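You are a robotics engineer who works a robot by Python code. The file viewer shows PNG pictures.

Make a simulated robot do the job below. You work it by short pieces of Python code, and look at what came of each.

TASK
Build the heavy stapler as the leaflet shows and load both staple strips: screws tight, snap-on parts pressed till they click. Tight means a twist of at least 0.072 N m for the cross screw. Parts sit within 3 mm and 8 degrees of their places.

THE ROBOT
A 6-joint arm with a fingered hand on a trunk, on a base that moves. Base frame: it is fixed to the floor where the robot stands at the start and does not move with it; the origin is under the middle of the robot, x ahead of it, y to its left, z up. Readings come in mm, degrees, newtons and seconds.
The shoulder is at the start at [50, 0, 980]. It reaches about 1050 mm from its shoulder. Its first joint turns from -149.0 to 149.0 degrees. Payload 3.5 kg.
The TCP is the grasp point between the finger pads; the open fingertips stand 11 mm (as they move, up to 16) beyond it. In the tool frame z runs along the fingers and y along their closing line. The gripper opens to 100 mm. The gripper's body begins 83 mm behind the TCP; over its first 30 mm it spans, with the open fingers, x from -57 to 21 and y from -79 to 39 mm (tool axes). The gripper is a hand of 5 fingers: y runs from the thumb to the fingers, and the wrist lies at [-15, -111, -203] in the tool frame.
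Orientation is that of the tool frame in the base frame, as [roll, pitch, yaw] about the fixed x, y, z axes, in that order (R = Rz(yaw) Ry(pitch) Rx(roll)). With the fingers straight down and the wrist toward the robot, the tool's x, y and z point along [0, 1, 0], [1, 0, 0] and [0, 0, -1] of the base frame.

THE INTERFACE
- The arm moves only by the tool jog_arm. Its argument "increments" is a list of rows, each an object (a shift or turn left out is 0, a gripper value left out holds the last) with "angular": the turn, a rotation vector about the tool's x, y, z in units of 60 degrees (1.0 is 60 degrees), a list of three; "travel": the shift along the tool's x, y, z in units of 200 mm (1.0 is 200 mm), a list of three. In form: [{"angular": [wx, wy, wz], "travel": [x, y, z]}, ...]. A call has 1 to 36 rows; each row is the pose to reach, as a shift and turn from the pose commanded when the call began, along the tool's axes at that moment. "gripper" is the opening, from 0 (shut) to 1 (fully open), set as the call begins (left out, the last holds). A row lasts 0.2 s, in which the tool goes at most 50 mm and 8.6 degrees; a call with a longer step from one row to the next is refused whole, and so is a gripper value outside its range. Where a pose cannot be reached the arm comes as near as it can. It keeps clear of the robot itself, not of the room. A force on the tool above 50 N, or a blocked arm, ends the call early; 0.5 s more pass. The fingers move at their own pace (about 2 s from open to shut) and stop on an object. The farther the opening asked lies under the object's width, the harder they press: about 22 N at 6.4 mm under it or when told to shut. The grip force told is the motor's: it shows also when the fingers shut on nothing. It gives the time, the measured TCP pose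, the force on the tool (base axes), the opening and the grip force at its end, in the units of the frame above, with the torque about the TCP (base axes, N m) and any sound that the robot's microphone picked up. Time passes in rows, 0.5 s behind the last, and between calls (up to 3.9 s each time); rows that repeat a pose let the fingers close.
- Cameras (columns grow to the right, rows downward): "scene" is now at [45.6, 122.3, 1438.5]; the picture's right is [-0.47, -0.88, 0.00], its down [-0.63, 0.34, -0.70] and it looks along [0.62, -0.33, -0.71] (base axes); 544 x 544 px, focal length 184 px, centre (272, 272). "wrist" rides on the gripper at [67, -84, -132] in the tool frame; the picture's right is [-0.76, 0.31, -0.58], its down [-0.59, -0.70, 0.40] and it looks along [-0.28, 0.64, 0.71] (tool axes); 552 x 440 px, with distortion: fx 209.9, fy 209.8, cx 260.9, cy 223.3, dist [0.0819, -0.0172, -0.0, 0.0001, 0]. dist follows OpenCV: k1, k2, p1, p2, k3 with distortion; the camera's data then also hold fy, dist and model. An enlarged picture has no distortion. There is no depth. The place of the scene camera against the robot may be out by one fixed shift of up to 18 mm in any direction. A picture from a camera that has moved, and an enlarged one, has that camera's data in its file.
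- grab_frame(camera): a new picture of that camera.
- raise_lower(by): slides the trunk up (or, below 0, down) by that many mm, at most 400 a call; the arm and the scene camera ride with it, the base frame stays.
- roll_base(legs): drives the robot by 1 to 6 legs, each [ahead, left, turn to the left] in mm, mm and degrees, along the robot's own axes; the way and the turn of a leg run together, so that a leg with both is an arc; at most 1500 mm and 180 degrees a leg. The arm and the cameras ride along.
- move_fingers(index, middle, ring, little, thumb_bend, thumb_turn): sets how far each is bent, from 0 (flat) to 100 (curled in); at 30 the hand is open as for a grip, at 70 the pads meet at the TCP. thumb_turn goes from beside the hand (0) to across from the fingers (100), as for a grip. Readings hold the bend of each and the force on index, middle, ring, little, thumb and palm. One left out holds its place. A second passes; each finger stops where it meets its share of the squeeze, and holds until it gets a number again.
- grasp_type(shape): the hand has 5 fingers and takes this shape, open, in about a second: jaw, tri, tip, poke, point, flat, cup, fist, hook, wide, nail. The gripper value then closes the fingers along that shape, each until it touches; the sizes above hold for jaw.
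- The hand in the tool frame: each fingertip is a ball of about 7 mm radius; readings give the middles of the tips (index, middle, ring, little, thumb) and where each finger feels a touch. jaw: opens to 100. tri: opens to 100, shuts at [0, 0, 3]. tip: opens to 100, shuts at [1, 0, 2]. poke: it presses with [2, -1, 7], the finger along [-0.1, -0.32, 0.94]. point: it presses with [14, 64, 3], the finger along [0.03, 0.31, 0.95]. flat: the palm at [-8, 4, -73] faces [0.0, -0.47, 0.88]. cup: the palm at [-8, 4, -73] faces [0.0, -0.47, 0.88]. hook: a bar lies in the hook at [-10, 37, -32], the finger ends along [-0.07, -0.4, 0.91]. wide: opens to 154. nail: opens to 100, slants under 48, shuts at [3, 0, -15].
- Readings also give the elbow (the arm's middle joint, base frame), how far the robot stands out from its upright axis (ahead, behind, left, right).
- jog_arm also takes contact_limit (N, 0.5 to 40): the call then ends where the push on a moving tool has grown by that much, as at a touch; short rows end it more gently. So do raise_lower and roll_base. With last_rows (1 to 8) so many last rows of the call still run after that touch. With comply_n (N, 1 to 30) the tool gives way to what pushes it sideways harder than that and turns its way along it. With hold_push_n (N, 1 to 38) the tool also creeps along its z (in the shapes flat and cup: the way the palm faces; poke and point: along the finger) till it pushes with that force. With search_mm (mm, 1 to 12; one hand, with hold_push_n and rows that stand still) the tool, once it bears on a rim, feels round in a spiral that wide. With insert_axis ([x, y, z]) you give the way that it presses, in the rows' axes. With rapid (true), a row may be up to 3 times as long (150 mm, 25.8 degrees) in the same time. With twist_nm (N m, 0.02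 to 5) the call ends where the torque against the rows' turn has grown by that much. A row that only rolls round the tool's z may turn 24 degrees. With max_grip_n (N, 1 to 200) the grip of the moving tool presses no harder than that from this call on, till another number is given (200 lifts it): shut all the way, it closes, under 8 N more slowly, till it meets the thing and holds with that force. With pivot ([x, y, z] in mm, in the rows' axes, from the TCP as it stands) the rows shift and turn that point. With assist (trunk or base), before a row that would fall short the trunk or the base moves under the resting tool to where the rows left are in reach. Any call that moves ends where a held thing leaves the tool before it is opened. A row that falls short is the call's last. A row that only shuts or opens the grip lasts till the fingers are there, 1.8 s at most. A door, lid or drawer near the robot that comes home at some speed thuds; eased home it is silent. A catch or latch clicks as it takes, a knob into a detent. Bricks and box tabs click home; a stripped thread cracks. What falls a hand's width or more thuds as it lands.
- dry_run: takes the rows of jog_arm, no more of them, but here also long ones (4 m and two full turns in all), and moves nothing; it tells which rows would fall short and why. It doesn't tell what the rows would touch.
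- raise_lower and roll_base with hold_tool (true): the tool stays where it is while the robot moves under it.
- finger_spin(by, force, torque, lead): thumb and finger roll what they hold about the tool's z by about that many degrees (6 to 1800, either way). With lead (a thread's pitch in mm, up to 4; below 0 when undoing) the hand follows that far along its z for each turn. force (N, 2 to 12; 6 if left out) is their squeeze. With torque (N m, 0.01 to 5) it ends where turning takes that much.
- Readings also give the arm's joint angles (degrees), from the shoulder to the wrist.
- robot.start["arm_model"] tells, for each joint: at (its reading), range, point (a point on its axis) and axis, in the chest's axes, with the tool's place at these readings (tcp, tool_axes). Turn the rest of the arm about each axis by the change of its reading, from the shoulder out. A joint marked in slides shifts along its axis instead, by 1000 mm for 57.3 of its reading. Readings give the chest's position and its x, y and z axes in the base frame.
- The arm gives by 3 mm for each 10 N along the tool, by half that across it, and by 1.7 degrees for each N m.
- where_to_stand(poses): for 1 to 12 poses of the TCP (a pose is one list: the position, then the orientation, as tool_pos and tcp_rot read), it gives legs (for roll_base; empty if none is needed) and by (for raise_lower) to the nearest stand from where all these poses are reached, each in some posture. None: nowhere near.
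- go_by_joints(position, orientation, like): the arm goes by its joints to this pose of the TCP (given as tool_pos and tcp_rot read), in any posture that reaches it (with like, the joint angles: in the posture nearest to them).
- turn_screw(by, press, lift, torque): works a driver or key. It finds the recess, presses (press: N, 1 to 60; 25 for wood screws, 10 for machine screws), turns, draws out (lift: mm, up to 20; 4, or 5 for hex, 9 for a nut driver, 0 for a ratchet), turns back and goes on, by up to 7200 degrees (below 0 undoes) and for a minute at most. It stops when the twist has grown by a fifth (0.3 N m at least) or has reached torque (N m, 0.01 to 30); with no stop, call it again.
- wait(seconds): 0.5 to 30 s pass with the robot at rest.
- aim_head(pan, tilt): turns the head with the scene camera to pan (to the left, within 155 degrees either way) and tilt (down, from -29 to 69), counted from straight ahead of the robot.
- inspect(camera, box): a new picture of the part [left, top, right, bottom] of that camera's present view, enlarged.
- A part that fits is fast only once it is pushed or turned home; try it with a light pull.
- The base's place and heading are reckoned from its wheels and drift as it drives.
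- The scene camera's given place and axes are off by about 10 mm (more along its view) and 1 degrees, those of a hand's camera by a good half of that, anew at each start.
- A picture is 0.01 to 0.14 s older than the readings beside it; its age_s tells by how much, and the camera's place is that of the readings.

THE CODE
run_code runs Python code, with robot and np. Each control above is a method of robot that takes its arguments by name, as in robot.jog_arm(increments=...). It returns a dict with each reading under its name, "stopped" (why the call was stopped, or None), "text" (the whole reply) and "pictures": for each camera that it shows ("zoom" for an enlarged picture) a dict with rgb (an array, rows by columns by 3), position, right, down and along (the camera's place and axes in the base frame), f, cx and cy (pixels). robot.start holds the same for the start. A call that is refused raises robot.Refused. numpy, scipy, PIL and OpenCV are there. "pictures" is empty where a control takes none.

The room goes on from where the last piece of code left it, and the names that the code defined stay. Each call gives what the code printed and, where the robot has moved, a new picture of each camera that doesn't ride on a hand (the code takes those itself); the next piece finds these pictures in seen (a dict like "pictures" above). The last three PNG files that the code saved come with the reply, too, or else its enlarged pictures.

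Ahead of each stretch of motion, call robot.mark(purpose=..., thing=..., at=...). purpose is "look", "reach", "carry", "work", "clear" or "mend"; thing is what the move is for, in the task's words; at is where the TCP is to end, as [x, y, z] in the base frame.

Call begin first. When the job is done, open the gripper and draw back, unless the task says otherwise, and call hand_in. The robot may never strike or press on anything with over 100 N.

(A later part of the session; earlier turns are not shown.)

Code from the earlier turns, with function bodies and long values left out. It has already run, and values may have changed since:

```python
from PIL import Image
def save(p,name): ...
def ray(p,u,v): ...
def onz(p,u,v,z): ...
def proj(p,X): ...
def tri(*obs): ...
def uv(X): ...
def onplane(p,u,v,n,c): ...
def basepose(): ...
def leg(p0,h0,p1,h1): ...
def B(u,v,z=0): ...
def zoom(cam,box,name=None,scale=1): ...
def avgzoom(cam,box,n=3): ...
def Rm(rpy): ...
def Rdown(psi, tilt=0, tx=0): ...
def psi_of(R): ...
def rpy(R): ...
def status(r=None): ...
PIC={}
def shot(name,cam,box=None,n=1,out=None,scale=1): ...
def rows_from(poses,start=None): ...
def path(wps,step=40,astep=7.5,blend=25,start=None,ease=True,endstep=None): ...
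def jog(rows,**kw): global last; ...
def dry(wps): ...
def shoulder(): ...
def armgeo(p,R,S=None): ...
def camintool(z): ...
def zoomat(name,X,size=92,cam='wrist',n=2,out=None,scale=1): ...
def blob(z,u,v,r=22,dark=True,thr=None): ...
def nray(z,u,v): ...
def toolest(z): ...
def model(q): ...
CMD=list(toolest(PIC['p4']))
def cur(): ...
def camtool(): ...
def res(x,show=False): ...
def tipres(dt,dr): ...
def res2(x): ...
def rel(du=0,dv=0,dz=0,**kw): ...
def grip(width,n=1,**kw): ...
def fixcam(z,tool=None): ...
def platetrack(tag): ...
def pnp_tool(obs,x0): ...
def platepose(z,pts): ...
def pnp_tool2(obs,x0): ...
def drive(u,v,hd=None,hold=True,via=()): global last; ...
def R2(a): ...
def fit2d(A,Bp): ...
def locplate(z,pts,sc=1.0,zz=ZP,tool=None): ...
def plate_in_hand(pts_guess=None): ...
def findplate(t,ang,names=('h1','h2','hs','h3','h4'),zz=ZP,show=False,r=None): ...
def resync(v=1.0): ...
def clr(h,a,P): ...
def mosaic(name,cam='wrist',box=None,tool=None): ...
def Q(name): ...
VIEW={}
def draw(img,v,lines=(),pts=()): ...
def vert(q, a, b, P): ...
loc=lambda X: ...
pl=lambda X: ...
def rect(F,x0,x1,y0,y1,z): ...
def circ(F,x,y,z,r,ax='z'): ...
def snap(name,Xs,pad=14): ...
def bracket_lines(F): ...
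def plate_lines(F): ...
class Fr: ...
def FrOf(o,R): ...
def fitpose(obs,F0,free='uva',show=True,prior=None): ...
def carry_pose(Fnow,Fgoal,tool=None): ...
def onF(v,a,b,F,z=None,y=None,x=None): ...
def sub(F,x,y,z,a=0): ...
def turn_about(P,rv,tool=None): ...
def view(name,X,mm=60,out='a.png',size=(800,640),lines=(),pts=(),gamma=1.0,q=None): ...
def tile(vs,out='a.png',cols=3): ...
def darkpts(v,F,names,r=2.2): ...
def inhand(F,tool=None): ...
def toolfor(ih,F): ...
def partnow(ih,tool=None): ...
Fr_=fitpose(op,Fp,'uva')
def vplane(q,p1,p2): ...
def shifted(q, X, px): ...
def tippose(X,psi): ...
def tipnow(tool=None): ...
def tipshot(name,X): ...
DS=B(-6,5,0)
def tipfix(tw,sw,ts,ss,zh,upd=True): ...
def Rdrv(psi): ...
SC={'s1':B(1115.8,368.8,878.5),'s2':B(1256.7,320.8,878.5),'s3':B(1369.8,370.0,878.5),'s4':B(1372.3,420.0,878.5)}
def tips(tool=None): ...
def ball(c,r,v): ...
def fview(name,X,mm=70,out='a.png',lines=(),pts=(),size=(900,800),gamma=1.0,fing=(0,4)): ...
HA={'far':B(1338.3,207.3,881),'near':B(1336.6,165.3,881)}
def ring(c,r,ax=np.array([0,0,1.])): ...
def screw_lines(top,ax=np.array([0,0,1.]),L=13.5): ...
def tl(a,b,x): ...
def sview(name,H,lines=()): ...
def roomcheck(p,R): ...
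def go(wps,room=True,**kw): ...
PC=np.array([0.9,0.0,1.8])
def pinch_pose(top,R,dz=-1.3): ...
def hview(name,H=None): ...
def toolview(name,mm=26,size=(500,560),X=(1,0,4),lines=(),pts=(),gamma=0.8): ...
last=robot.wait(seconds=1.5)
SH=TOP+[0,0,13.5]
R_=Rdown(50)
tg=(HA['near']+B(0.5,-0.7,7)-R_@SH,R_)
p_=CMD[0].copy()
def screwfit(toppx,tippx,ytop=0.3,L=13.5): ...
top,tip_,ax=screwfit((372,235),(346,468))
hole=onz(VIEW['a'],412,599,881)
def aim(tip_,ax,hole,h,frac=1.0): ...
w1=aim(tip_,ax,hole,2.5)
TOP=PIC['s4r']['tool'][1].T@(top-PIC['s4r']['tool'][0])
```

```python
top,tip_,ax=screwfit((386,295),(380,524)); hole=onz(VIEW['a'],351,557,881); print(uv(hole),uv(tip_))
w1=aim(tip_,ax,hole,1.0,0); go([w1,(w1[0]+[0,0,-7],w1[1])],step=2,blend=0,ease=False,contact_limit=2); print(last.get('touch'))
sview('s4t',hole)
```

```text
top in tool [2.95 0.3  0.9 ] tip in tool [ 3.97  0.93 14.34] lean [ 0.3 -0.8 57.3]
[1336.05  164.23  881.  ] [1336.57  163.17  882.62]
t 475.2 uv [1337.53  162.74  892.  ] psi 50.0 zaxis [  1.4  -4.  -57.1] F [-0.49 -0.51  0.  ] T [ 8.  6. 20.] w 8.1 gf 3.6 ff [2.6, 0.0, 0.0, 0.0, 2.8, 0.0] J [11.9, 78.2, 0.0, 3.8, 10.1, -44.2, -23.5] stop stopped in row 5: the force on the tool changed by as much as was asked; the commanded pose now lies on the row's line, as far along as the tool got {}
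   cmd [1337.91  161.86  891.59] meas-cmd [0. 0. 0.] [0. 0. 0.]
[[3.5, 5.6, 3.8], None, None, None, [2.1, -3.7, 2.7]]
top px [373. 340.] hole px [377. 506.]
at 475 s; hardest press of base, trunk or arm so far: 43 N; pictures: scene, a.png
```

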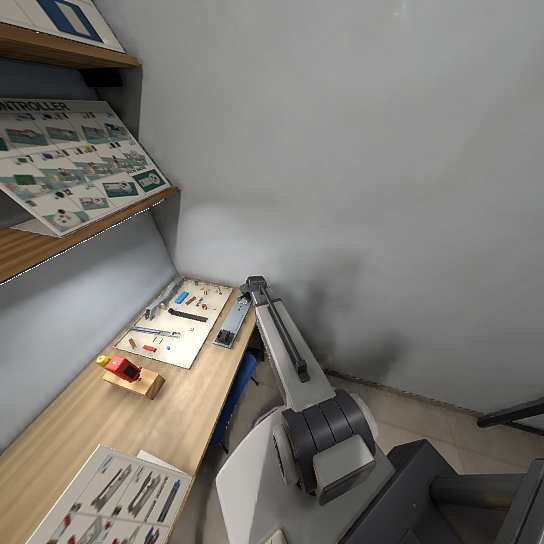

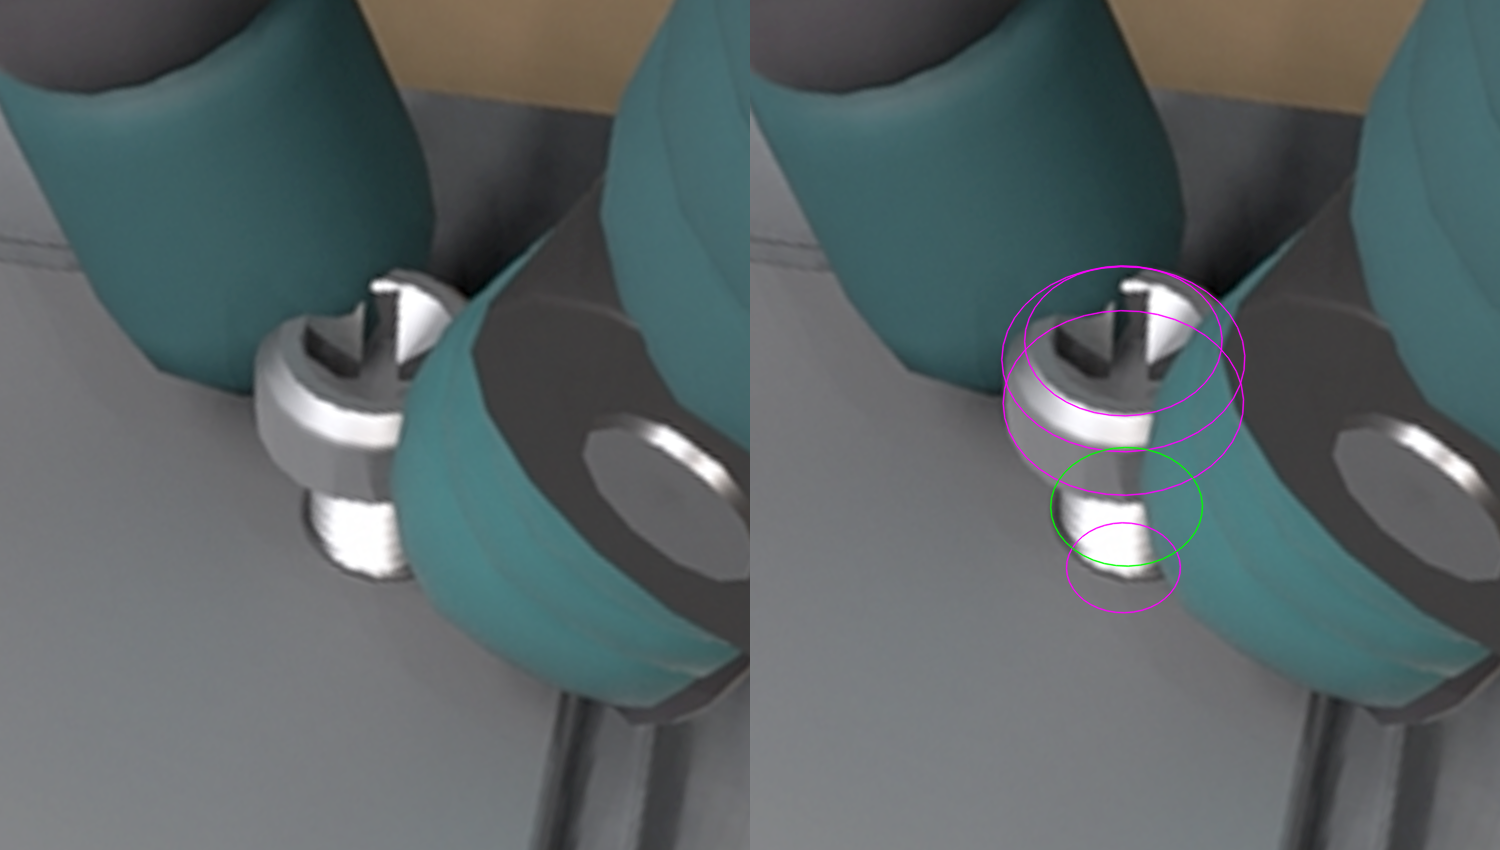

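```python
robot.mark(purpose='clear',thing='cross screw',at=[float(a) for a in CMD[0]+[0,0,10]])
grip(15,n=2); rel(dz=10,step=8)
snap('s4u',[hole,HA['far']],pad=14)
va=view('s4u',hole+[0,0,5],26,None,size=(750,750),gamma=0.8,lines=[(ring(hole,3.2),(0,255,0))]); vb=view('s4u',HA['far']+[0,0,5],26,None,size=(750,750),gamma=0.8); tile([va,vb],cols=2)
```

```text
t 478.0 uv [1338.3   162.08  900.6 ] psi 50.0 zaxis [  1.4  -4.  -57.1] F [ 0.1  0.2 -0.4] T [  8.   6. -40.] w 21.6 gf 0.0 ff [0.1, 0.0, 0.0, 0.0, 0.0, 0.0] J [11.9, 79.1, 0.0, 3.7, 9.9, -45.1, -23.3] stop None {}
   cmd [1338.24  161.98  900.5 ] meas-cmd [ 0.45  0.16 -1.47] [-0.04 -0.03  0.01]
at 479 s; hardest press of base, trunk or arm so far: 43 N; pictures: scene, a.png
```

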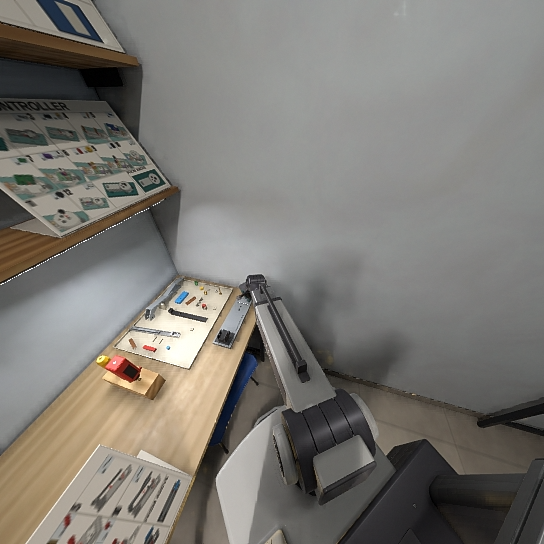

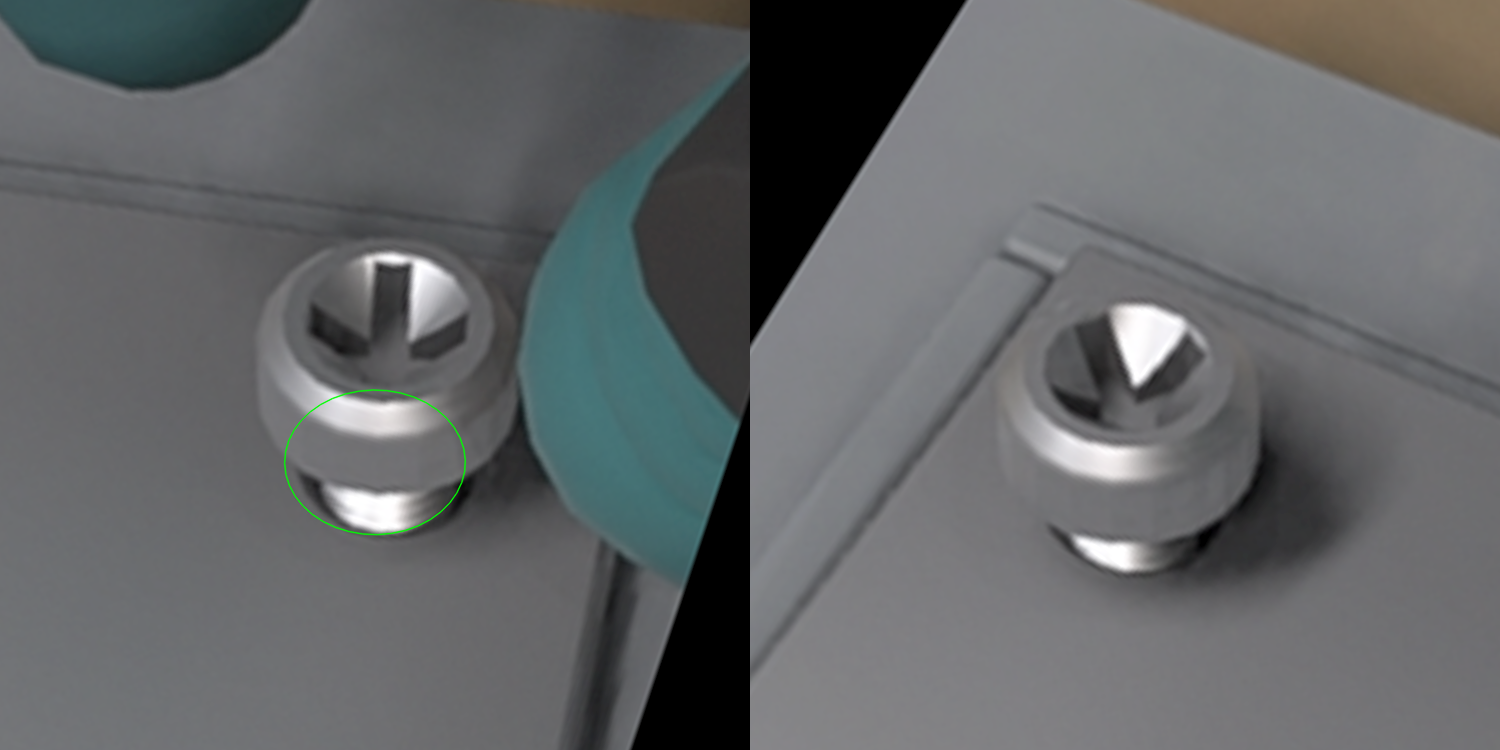

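```python
SC['s3']=SC['s3']+B(0.8,-0.3); R_=Rdown(0,tilt=-25)
tg=pinch_pose(SC['s3']+[0,0,13],R_); print(armgeo(*tg))
robot.mark(purpose='reach',thing='cross screw (s3)',at=[float(a) for a in SC['s3']])
go([(CMD[0]+B(0,10,45),Rdown(45)),(B(1360,320,965),Rdown(10,tilt=-20)),(tg[0]+B(0,8,45),R_),tg],step=32,blend=20,gripper=0.16)
snap('s3a',[SC['s3'],tips()[0],tips()[4]],pad=12)
fview('s3a',SC['s3']+[0,0,2],40,lines=screw_lines(SC['s3']),gamma=0.8); print(last['fingertips'])
```

```text
{'W': array([1259.6 ,  441.84, 1082.53]), 'L': 791, 'elev': -9, 'bend': 80}
t 482.5 uv [1369.94  368.27  893.5 ] psi -0.2 zaxis [  0.1 -24.3 -51.9] F [ 0.11 -0.8   0.1 ] T [-20.  10. -10.] w 21.3 gf 0.0 ff [0.0, 0.0, 0.0, 0.0, 0.0, 0.1] J [-11.6, 80.7, 0.0, 17.8, -44.4, -80.3, 55.5] stop None {}
   cmd [1370.41  369.18  892.61] meas-cmd [-0.41 -1.04  0.89] [-0.09 -0.13 -0.1 ]
[[1.5, 14.8, 3.1], [-8.7, -12.0, -31.9], [-22.7, -17.3, -40.9], [-33.2, -15.5, -48.8], [0.5, -15.9, 3.6]]
at 483 s; hardest press of base, trunk or arm so far: 43 N; pictures: scene, a.png
```

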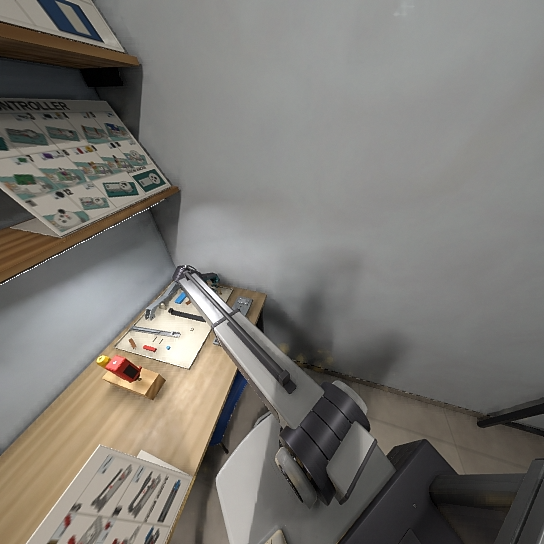

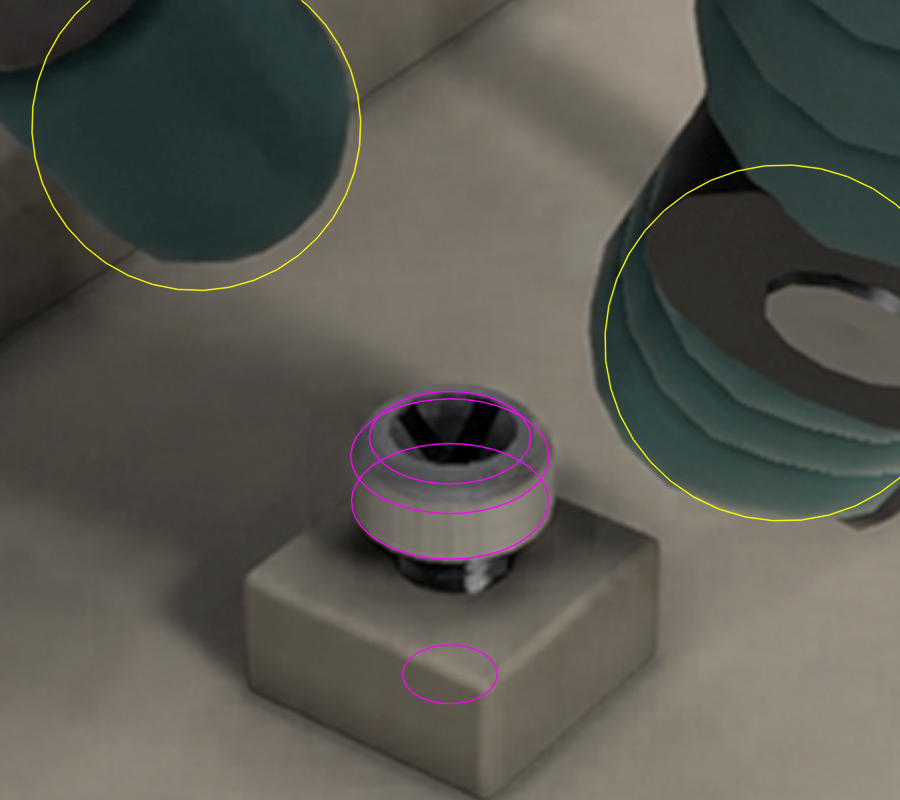

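```python
top=onz(VIEW['a'],455,429,878.7); print(uv(top)); SC['s3']=top
go([pinch_pose(top,R_,dz=-1.3)],step=6)
hview('s3b')
```

```text
[1370.62  369.3   878.7 ]
t 483.6 uv [1371.91  370.3   880.1 ] psi -0.2 zaxis [  0.1 -24.3 -51.9] F [0.48 1.01 0.5 ] T [ 39. -33.  10.] w 21.3 gf 0.0 ff [0.1, 0.0, 0.0, 0.0, 0.0, 0.2] J [-11.5, 79.8, 0.0, 18.1, -44.5, -79.6, 56.1] stop None {}
   cmd [1371.03  369.66  879.52] meas-cmd [1.29 1.27 0.33] [-0.08 -0.14 -0.13]
top px [375. 356.]
at 484 s; hardest press of base, trunk or arm so far: 43 N; pictures: scene, a.png
```

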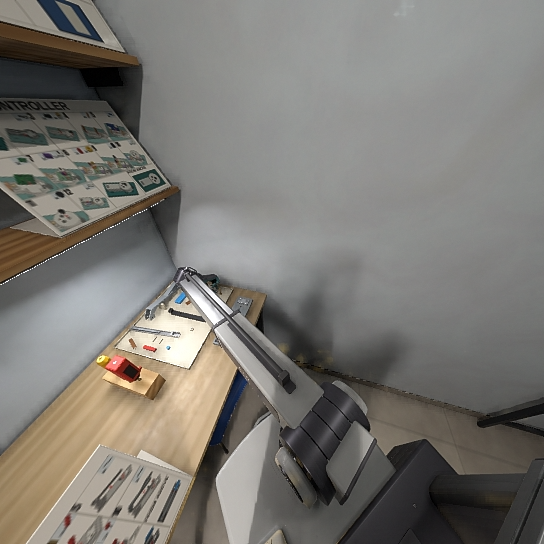

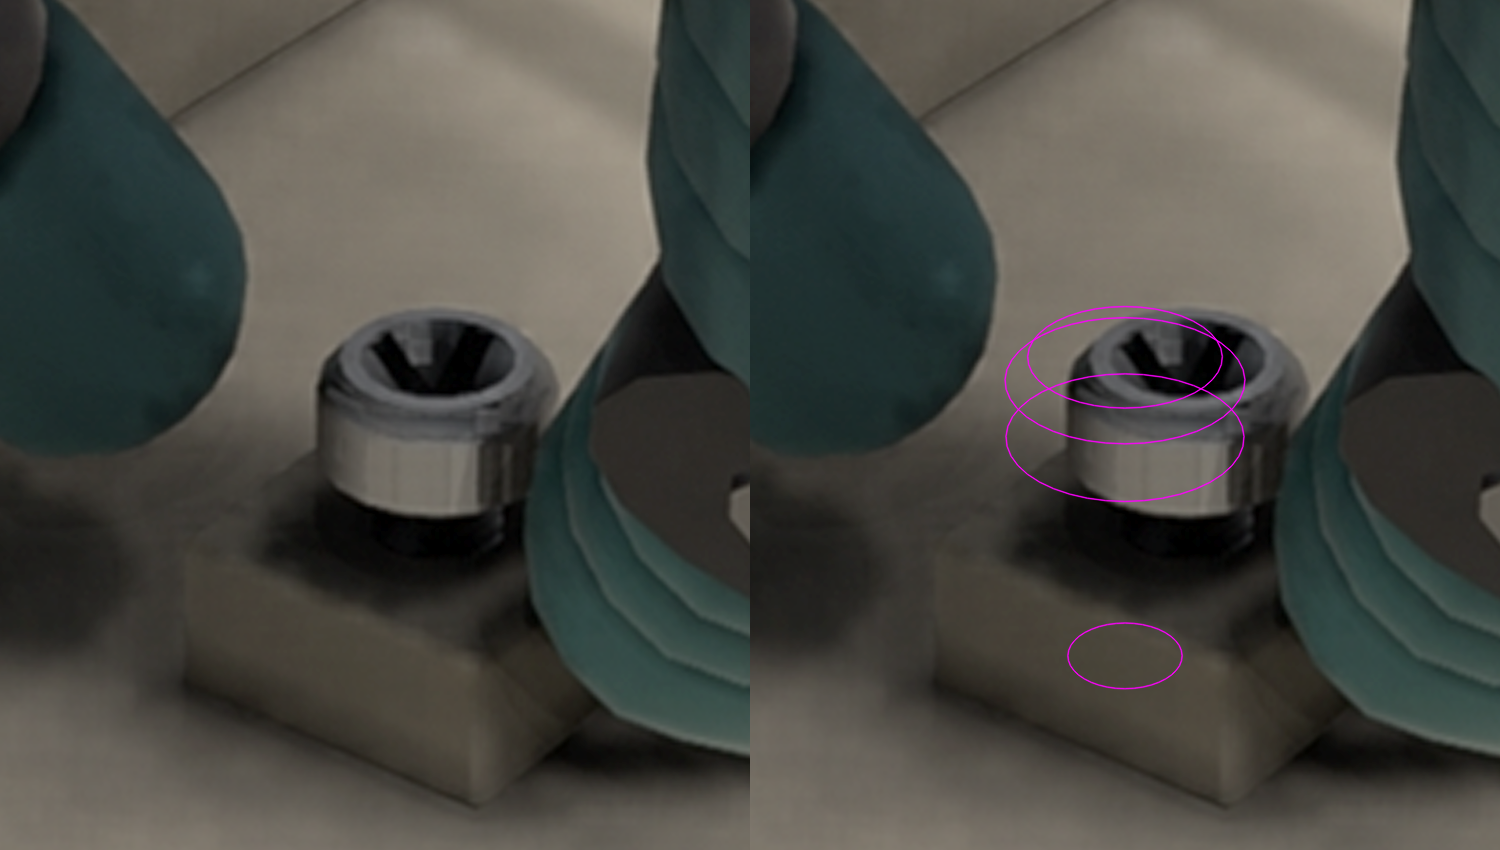

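```python
def centre(px,dz=0):
    v=VIEW['a']; p,R=PIC[v['src']]['tool']; want=p+R@PC+[0,0,1.3]; X=onz(v,*px,want[2]+dz); d=X-want; print('shift',uv(d).round(2)); return d
d_=centre((437,360),-0.3); go([(CMD[0]+d_,CMD[1])],upd=False,step=3)
hview('s3c')
```

```text
shift [-1.7  -1.56 -0.3 ]
t 484.3 uv [1368.58  369.36  879.2 ] psi -0.2 zaxis [  0.1 -24.3 -51.9] F [ 0.52 -0.99  0.6 ] T [-38. -17.  20.] w 21.3 gf 0.0 ff [0.1, 0.0, 0.0, 0.1, 0.0, 0.0] J [-11.6, 79.8, 0.0, 17.9, -44.5, -79.6, 56.2] stop None {}
   cmd [1369.33  368.1   879.22] meas-cmd [-0.89  0.87  0.21] [-0.03 -0.11 -0.09]
top px [375. 356.]
at 484 s; hardest press of base, trunk or arm so far: 43 N; pictures: scene, a.png
```

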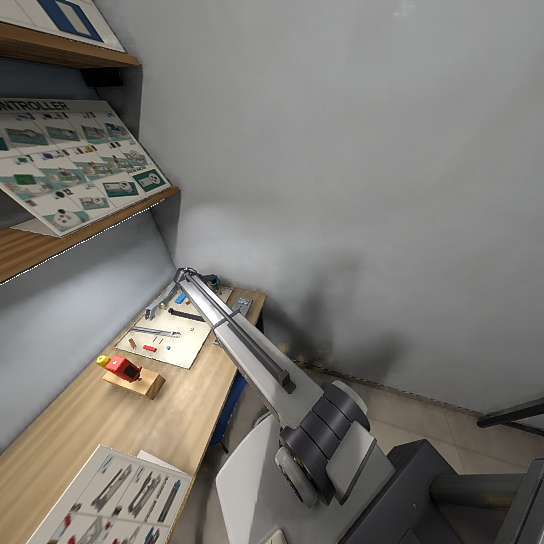

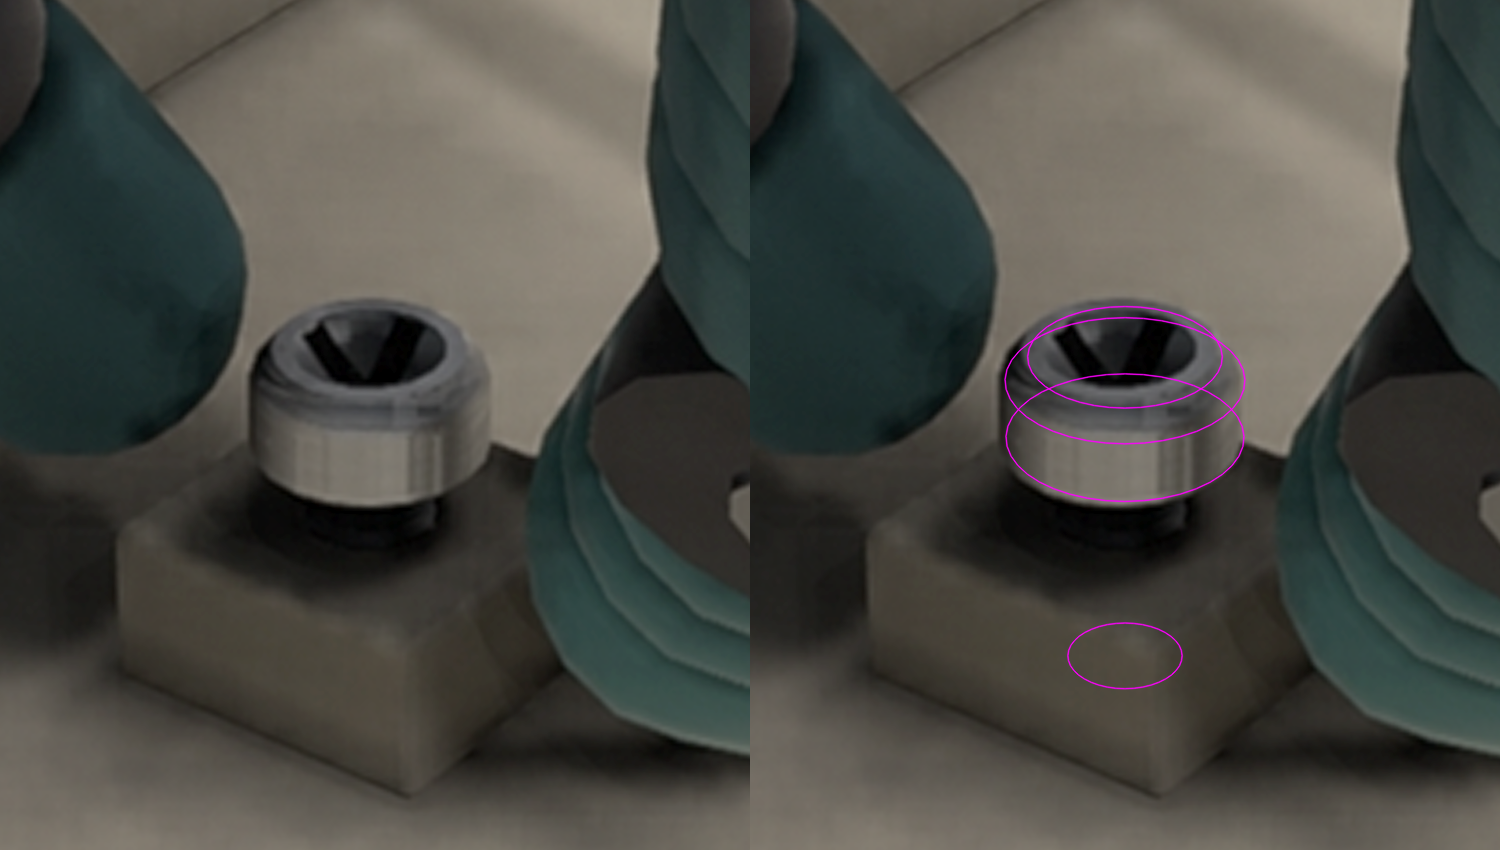

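```python
grip(0,n=6,max_grip_n=4); status(); print(last['fingertips'],last.get('touch'))
snap('s3d',[CMD[0]],pad=14)
robot.mark(purpose='carry',thing='cross screw to the bracket hole',at=[float(a) for a in Fr_(40.8,27.9,15)])
if last['gripper_force']>3: rel(dz=4,step=2,ease=False,upd=False); print(last['fingertips'],last.get('touch'))
snap('s3e',[CMD[0]],pad=14)
tile([toolview(n_,pts=[(1,0,1.7),(1,0,5.5)]) for n_ in ('s2b','s3d','s3e')])
```

```text
t 487.4 uv [1369.05  369.09  879.  ] psi -0.2 zaxis [  0.1 -24.3 -51.9] F [-0.37 -0.67  0.9 ] T [ 2. 14.  0.] w 20.5 gf 0.0 ff [0.0, 0.0, 0.0, 0.0, 0.1, 0.1] J [-11.6, 79.8, 0.0, 18.0, -44.5, -79.6, 56.2] stop None {}
[[1.5, 14.8, 3.1], [-8.7, -12.0, -31.9], [-22.7, -17.3, -40.9], [-33.2, -15.5, -48.8], [-0.5, -13.8, 2.8]] None
at 488 s; hardest press of base, trunk or arm so far: 43 N; pictures: scene, a.png
```

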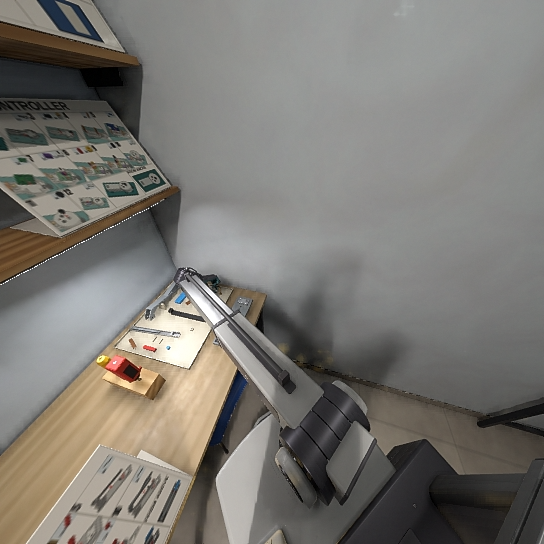

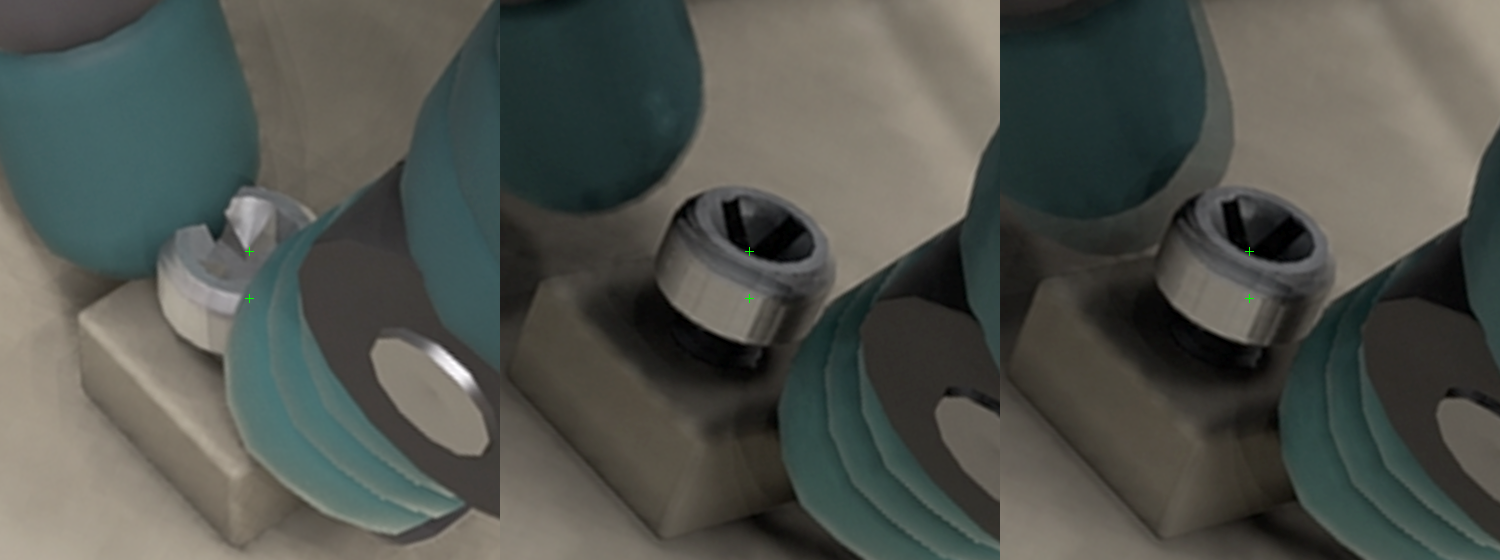

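```python
jog([{'travel':[0,0,0]}]*5); status(); print(last['fingertips'],last.get('touch'))
snap('s3d',[CMD[0]],pad=14)
tile([toolview(n_,pts=[(1,0,1.7),(1,0,5.5)]) for n_ in ('s2b','s3e','s3d')])
```

```text
t 491.9 uv [1369.05  369.09  879.1 ] psi -0.2 zaxis [  0.1 -24.3 -51.9] F [-1.03  0.34 -0.2 ] T [30. 11.  0.] w 15.6 gf 0.0 ff [0.1, 0.0, 0.0, 0.0, 0.0, 0.1] J [-11.6, 79.8, 0.0, 18.0, -44.5, -79.6, 56.2] stop None {}
[[1.5, 14.8, 3.1], [-8.7, -12.0, -31.9], [-22.7, -17.3, -40.9], [-33.2, -15.5, -48.8], [-0.5, -13.8, 2.8]] None
at 492 s; hardest press of base, trunk or arm so far: 43 N; pictures: scene, a.png
```

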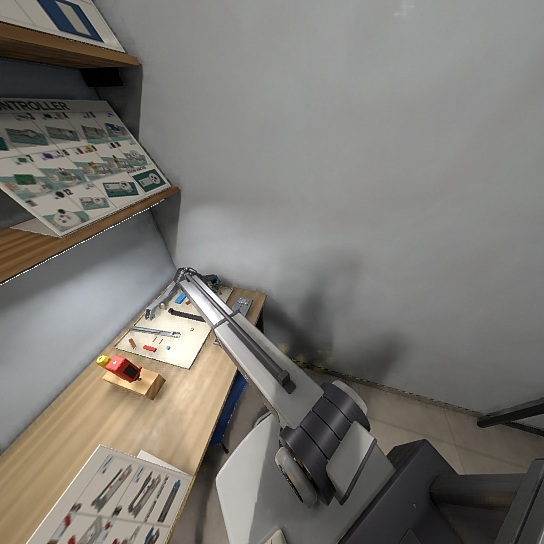

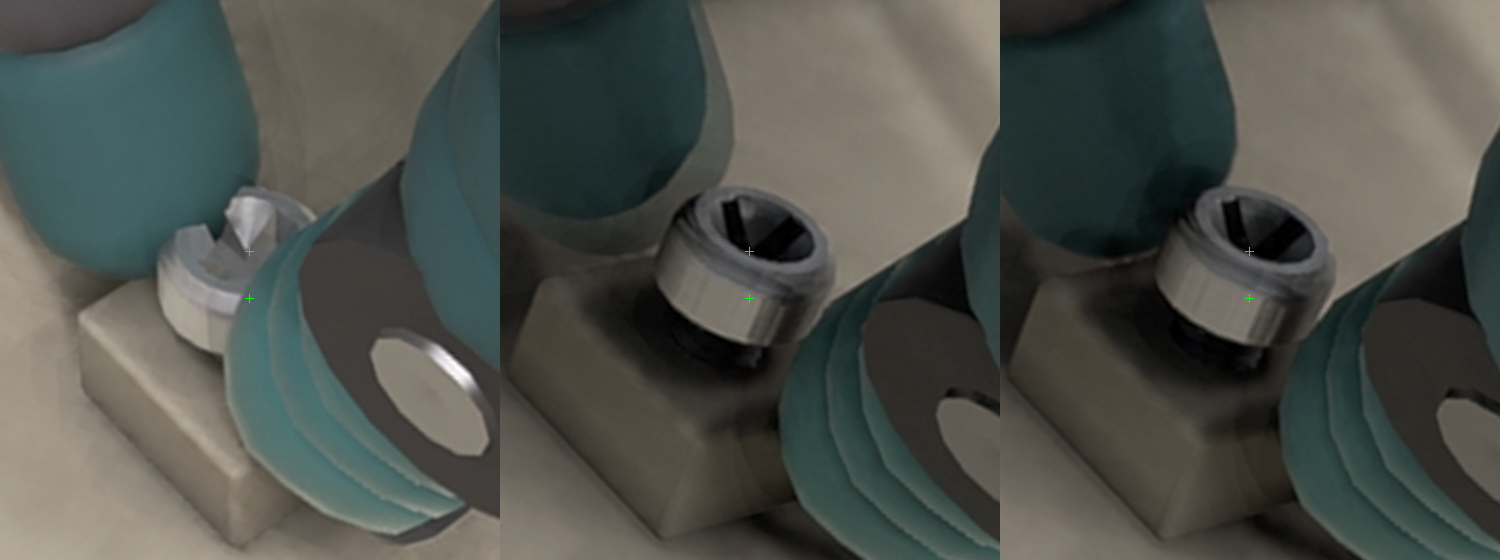

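```python
go([(CMD[0]+[0,0,0.9],CMD[1])],upd=False,hold=4,gripper=0.0,max_grip_n=4.5); print(last['fingertips'],last.get('touch'))
snap('s3d',[CMD[0]],pad=14)
tile([toolview(n_,pts=[(1,0,1.7),(1,0,5.5)]) for n_ in ('s2b','s3e','s3d')])
```

```text
t 496.1 uv [1369.85  367.57  879.7 ] psi -0.2 zaxis [  0.1 -24.3 -51.9] F [ 1.18 -0.22 -0.3 ] T [-24. -18.  20.] w 20.6 gf 0.0 ff [0.0, 0.0, 0.1, 0.0, 0.0, 0.0] J [-11.6, 79.8, 0.0, 17.9, -44.5, -79.6, 56.2] stop None {}
   cmd [1369.33  368.1   880.12] meas-cmd [ 0.48 -0.02  0.56] [-0.07 -0.05 -0.06]
[[0.2, 11.5, 2.2], [-8.7, -12.0, -31.9], [-22.7, -17.3, -40.9], [-33.2, -15.5, -48.8], [-0.5, -13.8, 2.8]] None
at 497 s; hardest press of base, trunk or arm so far: 43 N; pictures: scene, a.png
```

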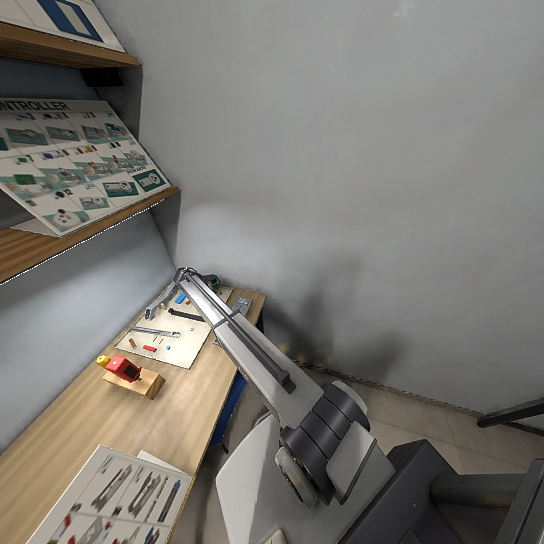

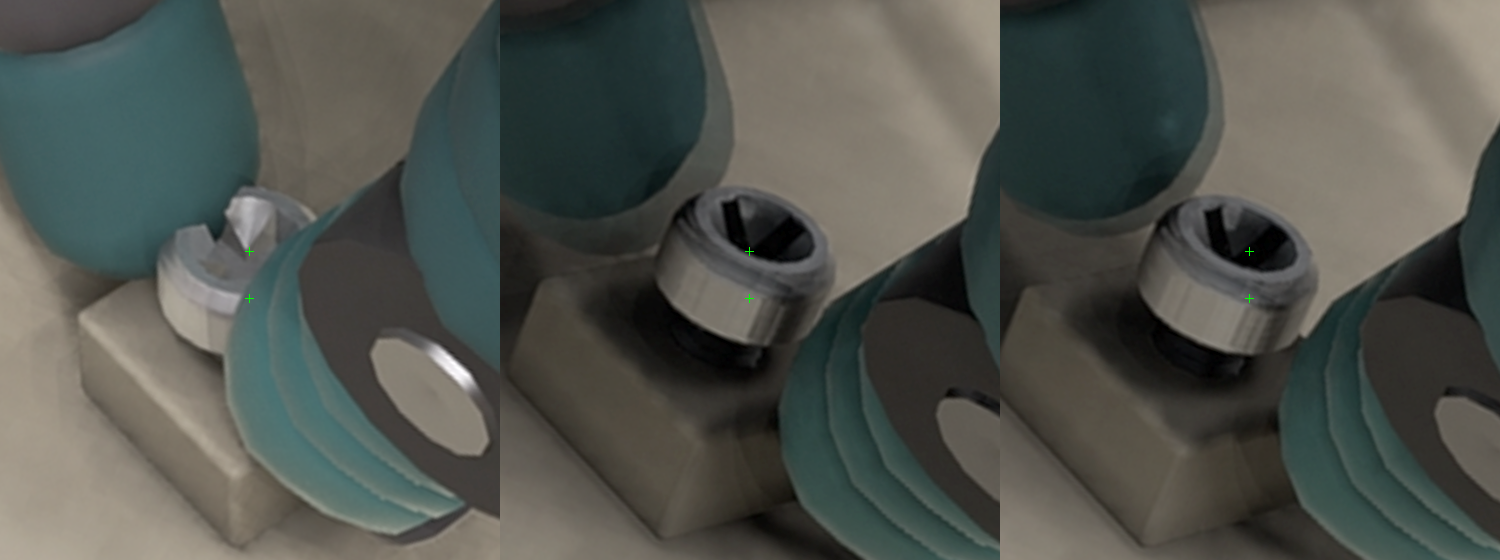

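```python
print(last['text'])
mosaic('TH2',box=[200,180,420,400]); Image.fromarray(PIC['TH2']['rgb']).save('a.png')
zoomat('sc2',SC['s3']+DS,size=70,cam='scene',out='b.png',scale=1.5);
```

```text
time_s: 496.1
tool_pos: [1307.2, -550.3, 879.7]
tcp_rot: [179.8, 25.1, 51.9]
ft_force: [0.8, -0.9, -0.3]
mean force: [-0.02, 0.02, -0.13]
wrist_torque: [-0.03, 0.0, 0.02]
grip_width: 20.6
gripper_force: 0.0
shape: tip
bend: [67.0, 91.0, 94.0, 96.0, 64.0, 100.0]
finger forces: [0.0, 0.0, 0.1, 0.0, 0.0, 0.0]
fingertips: [[0.2, 11.5, 2.2], [-8.7, -12.0, -31.9], [-22.7, -17.3, -40.9], [-33.2, -15.5, -48.8], [-0.5, -13.8, 2.8]]
joint angles: [-11.6, 79.8, 0.0, 17.9, -44.5, -79.6, 56.2]
elbow: [1168.9, -455.3, 1088.1]
joints allow a turn about the tool's z of: [10.0, -100.0]
trunk travel left (down, up): [-706.0, 4.0]
robot x, y, heading: [476.1, -680.4, 7.0]
stands out: [907.0, 330.0, 310.0, 310.0]
chest position: [473.9, -675.8, 1210.4]
chest axes: [[0.993, 0.118, 0.0002], [-0.118, 0.993, -0.0009], [-0.0003, 0.0009, 1.0]]
head pan, tilt: [-30.1, 42.0]
hardest press of base, trunk or arm so far: 43 N
at 505 s; hardest press of base, trunk or arm so far: 43 N; pictures: a.png, b.png
```

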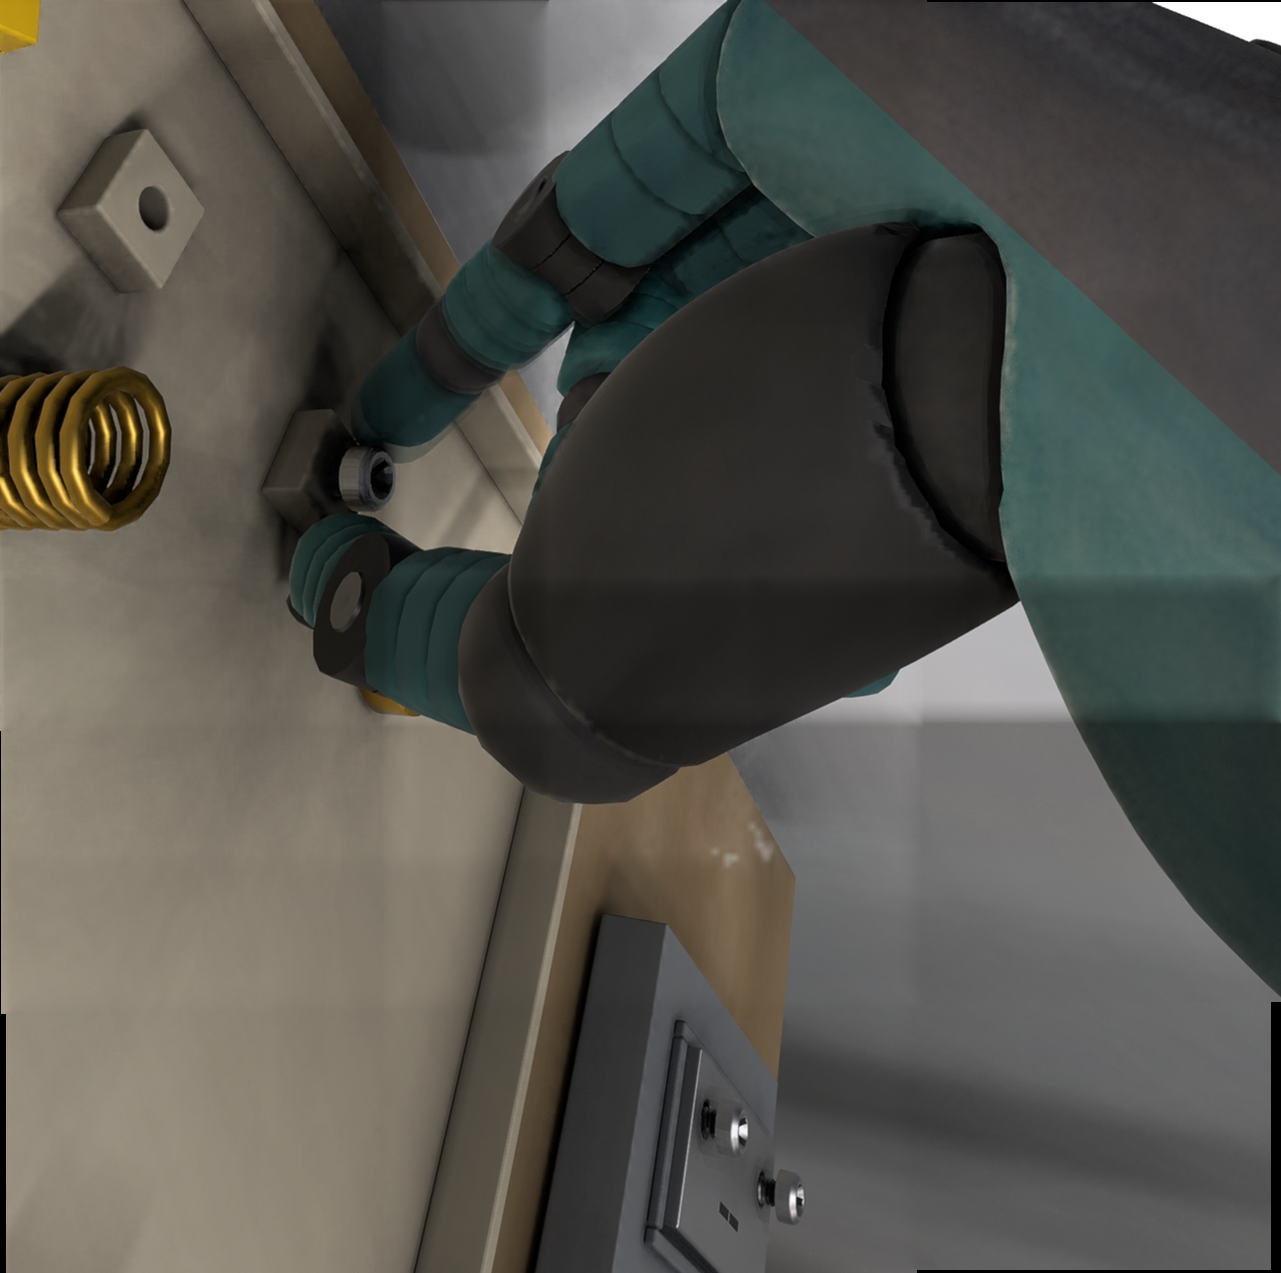

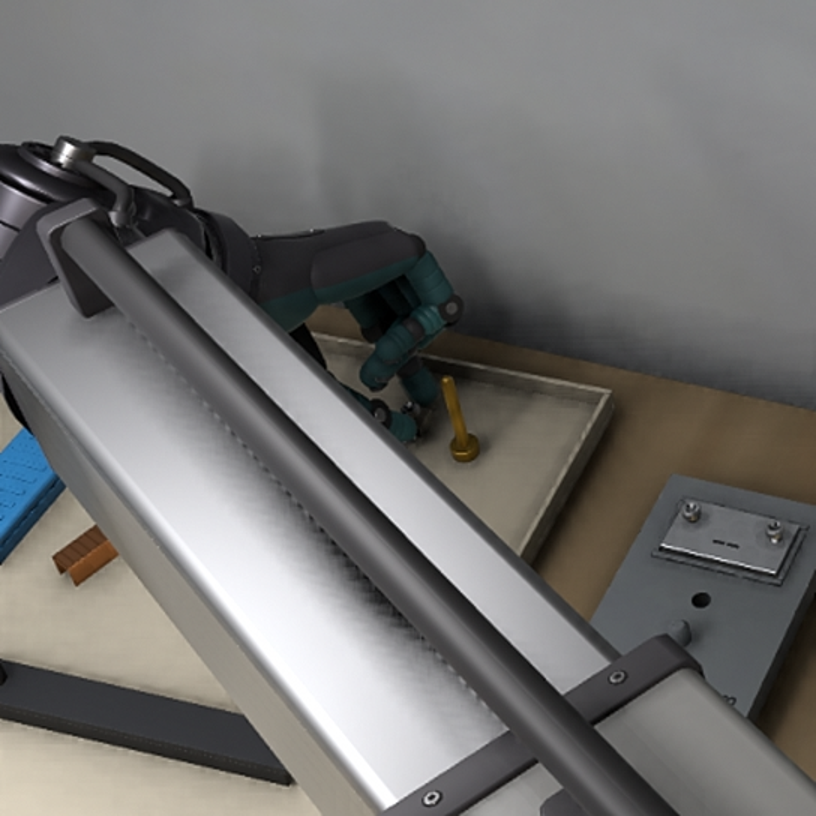

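```python
grip(18,n=1); status()
grip(0,n=5,max_grip_n=5); status(); print(last['fingertips'],last.get('touch'))
snap('s3d',[CMD[0]],pad=14)
tile([toolview(n_,pts=[(1,0,1.7),(1,0,5.5)]) for n_ in ('s2b','s3e','s3d')])
```

```text
t 507.4 uv [1369.77  367.5   879.7 ] psi -0.2 zaxis [  0.1 -24.3 -51.9] F [-0.55 -0.43 -0.1 ] T [  2.  14. -40.] w 22.7 gf 0.1 ff [0.1, 0.0, 0.0, 0.1, 0.1, 0.0] J [-11.6, 79.8, 0.0, 17.9, -44.5, -79.6, 56.2] stop None {}
t 510.0 uv [1368.35  368.68  881.  ] psi -0.2 zaxis [  0.1 -24.3 -51.9] F [-3.25 -0.38  1.3 ] T [-12.  16. -20.] w 3.6 gf 5.0 ff [2.6, 0.1, 0.0, 0.0, 5.8, 0.1] J [-11.6, 79.9, 0.0, 17.9, -44.4, -79.7, 56.1] stop None {}
[[0.9, 11.6, 2.8], [-7.8, -14.4, -43.9], [-22.7, -19.5, -52.0], [-30.8, -16.8, -60.2], [-1.1, -5.8, 3.2]] [[3.1, 6.8, 2.2], None, None, None, [1.9, -1.7, 4.0]]
at 510 s; hardest press of base, trunk or arm so far: 43 N; pictures: scene, a.png
```

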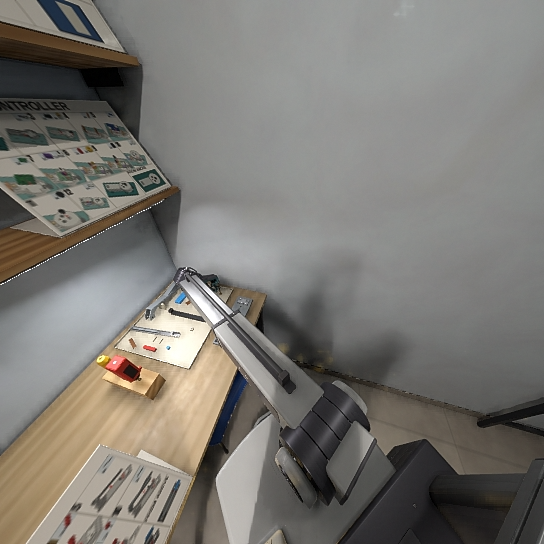

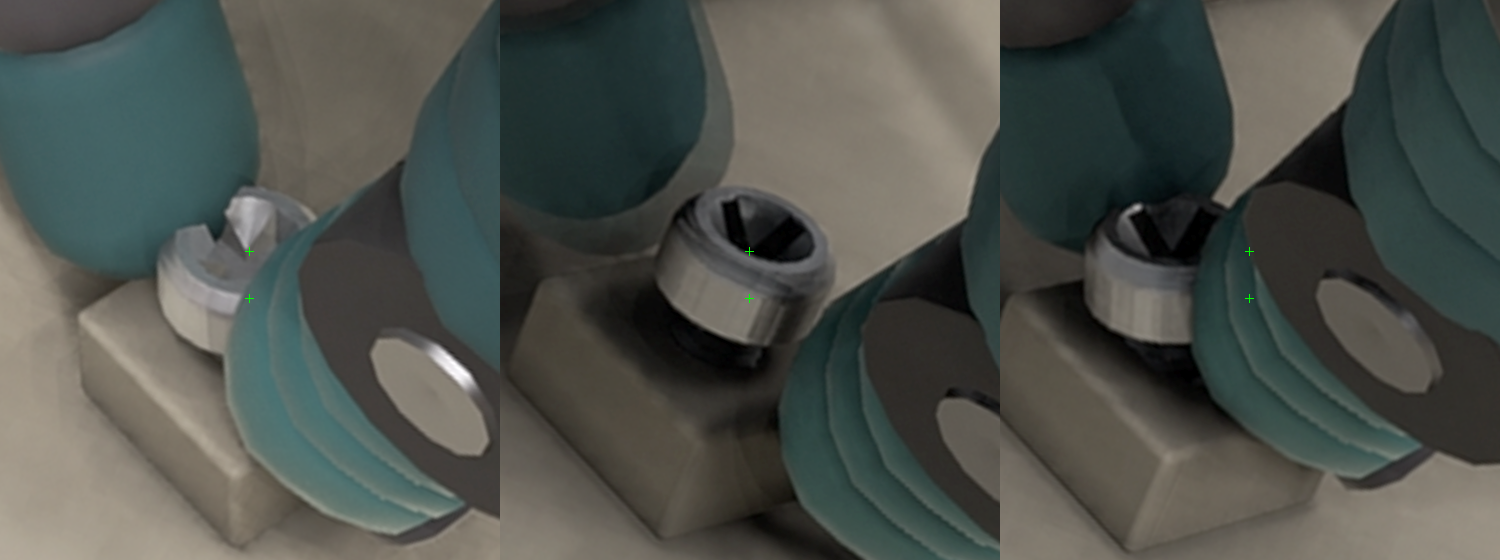

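```python
robot.mark(purpose='mend',thing='cross screw (s3), pinched off centre',at=[float(a) for a in CMD[0]])
grip(15,n=2); status(); print(last['fingertips'])
hview('s3f')
```

```text
t 511.7 uv [1370.52  368.34  881.7 ] psi -0.2 zaxis [  0.1 -24.3 -51.9] F [ 0.14 -1.16  0.4 ] T [14. -2.  0.] w 15.2 gf 0.0 ff [0.0, 0.1, 0.0, 0.0, 0.0, 0.1] J [-11.6, 79.8, 0.0, 17.9, -44.5, -79.6, 56.2] stop None {}
[[1.5, 14.9, 2.9], [-7.6, -12.3, -34.8], [-24.1, -17.1, -44.2], [-31.7, -17.1, -54.2], [-0.7, -14.9, 2.9]]
top px [375. 356.]
at 512 s; hardest press of base, trunk or arm so far: 43 N; pictures: scene, a.png
```

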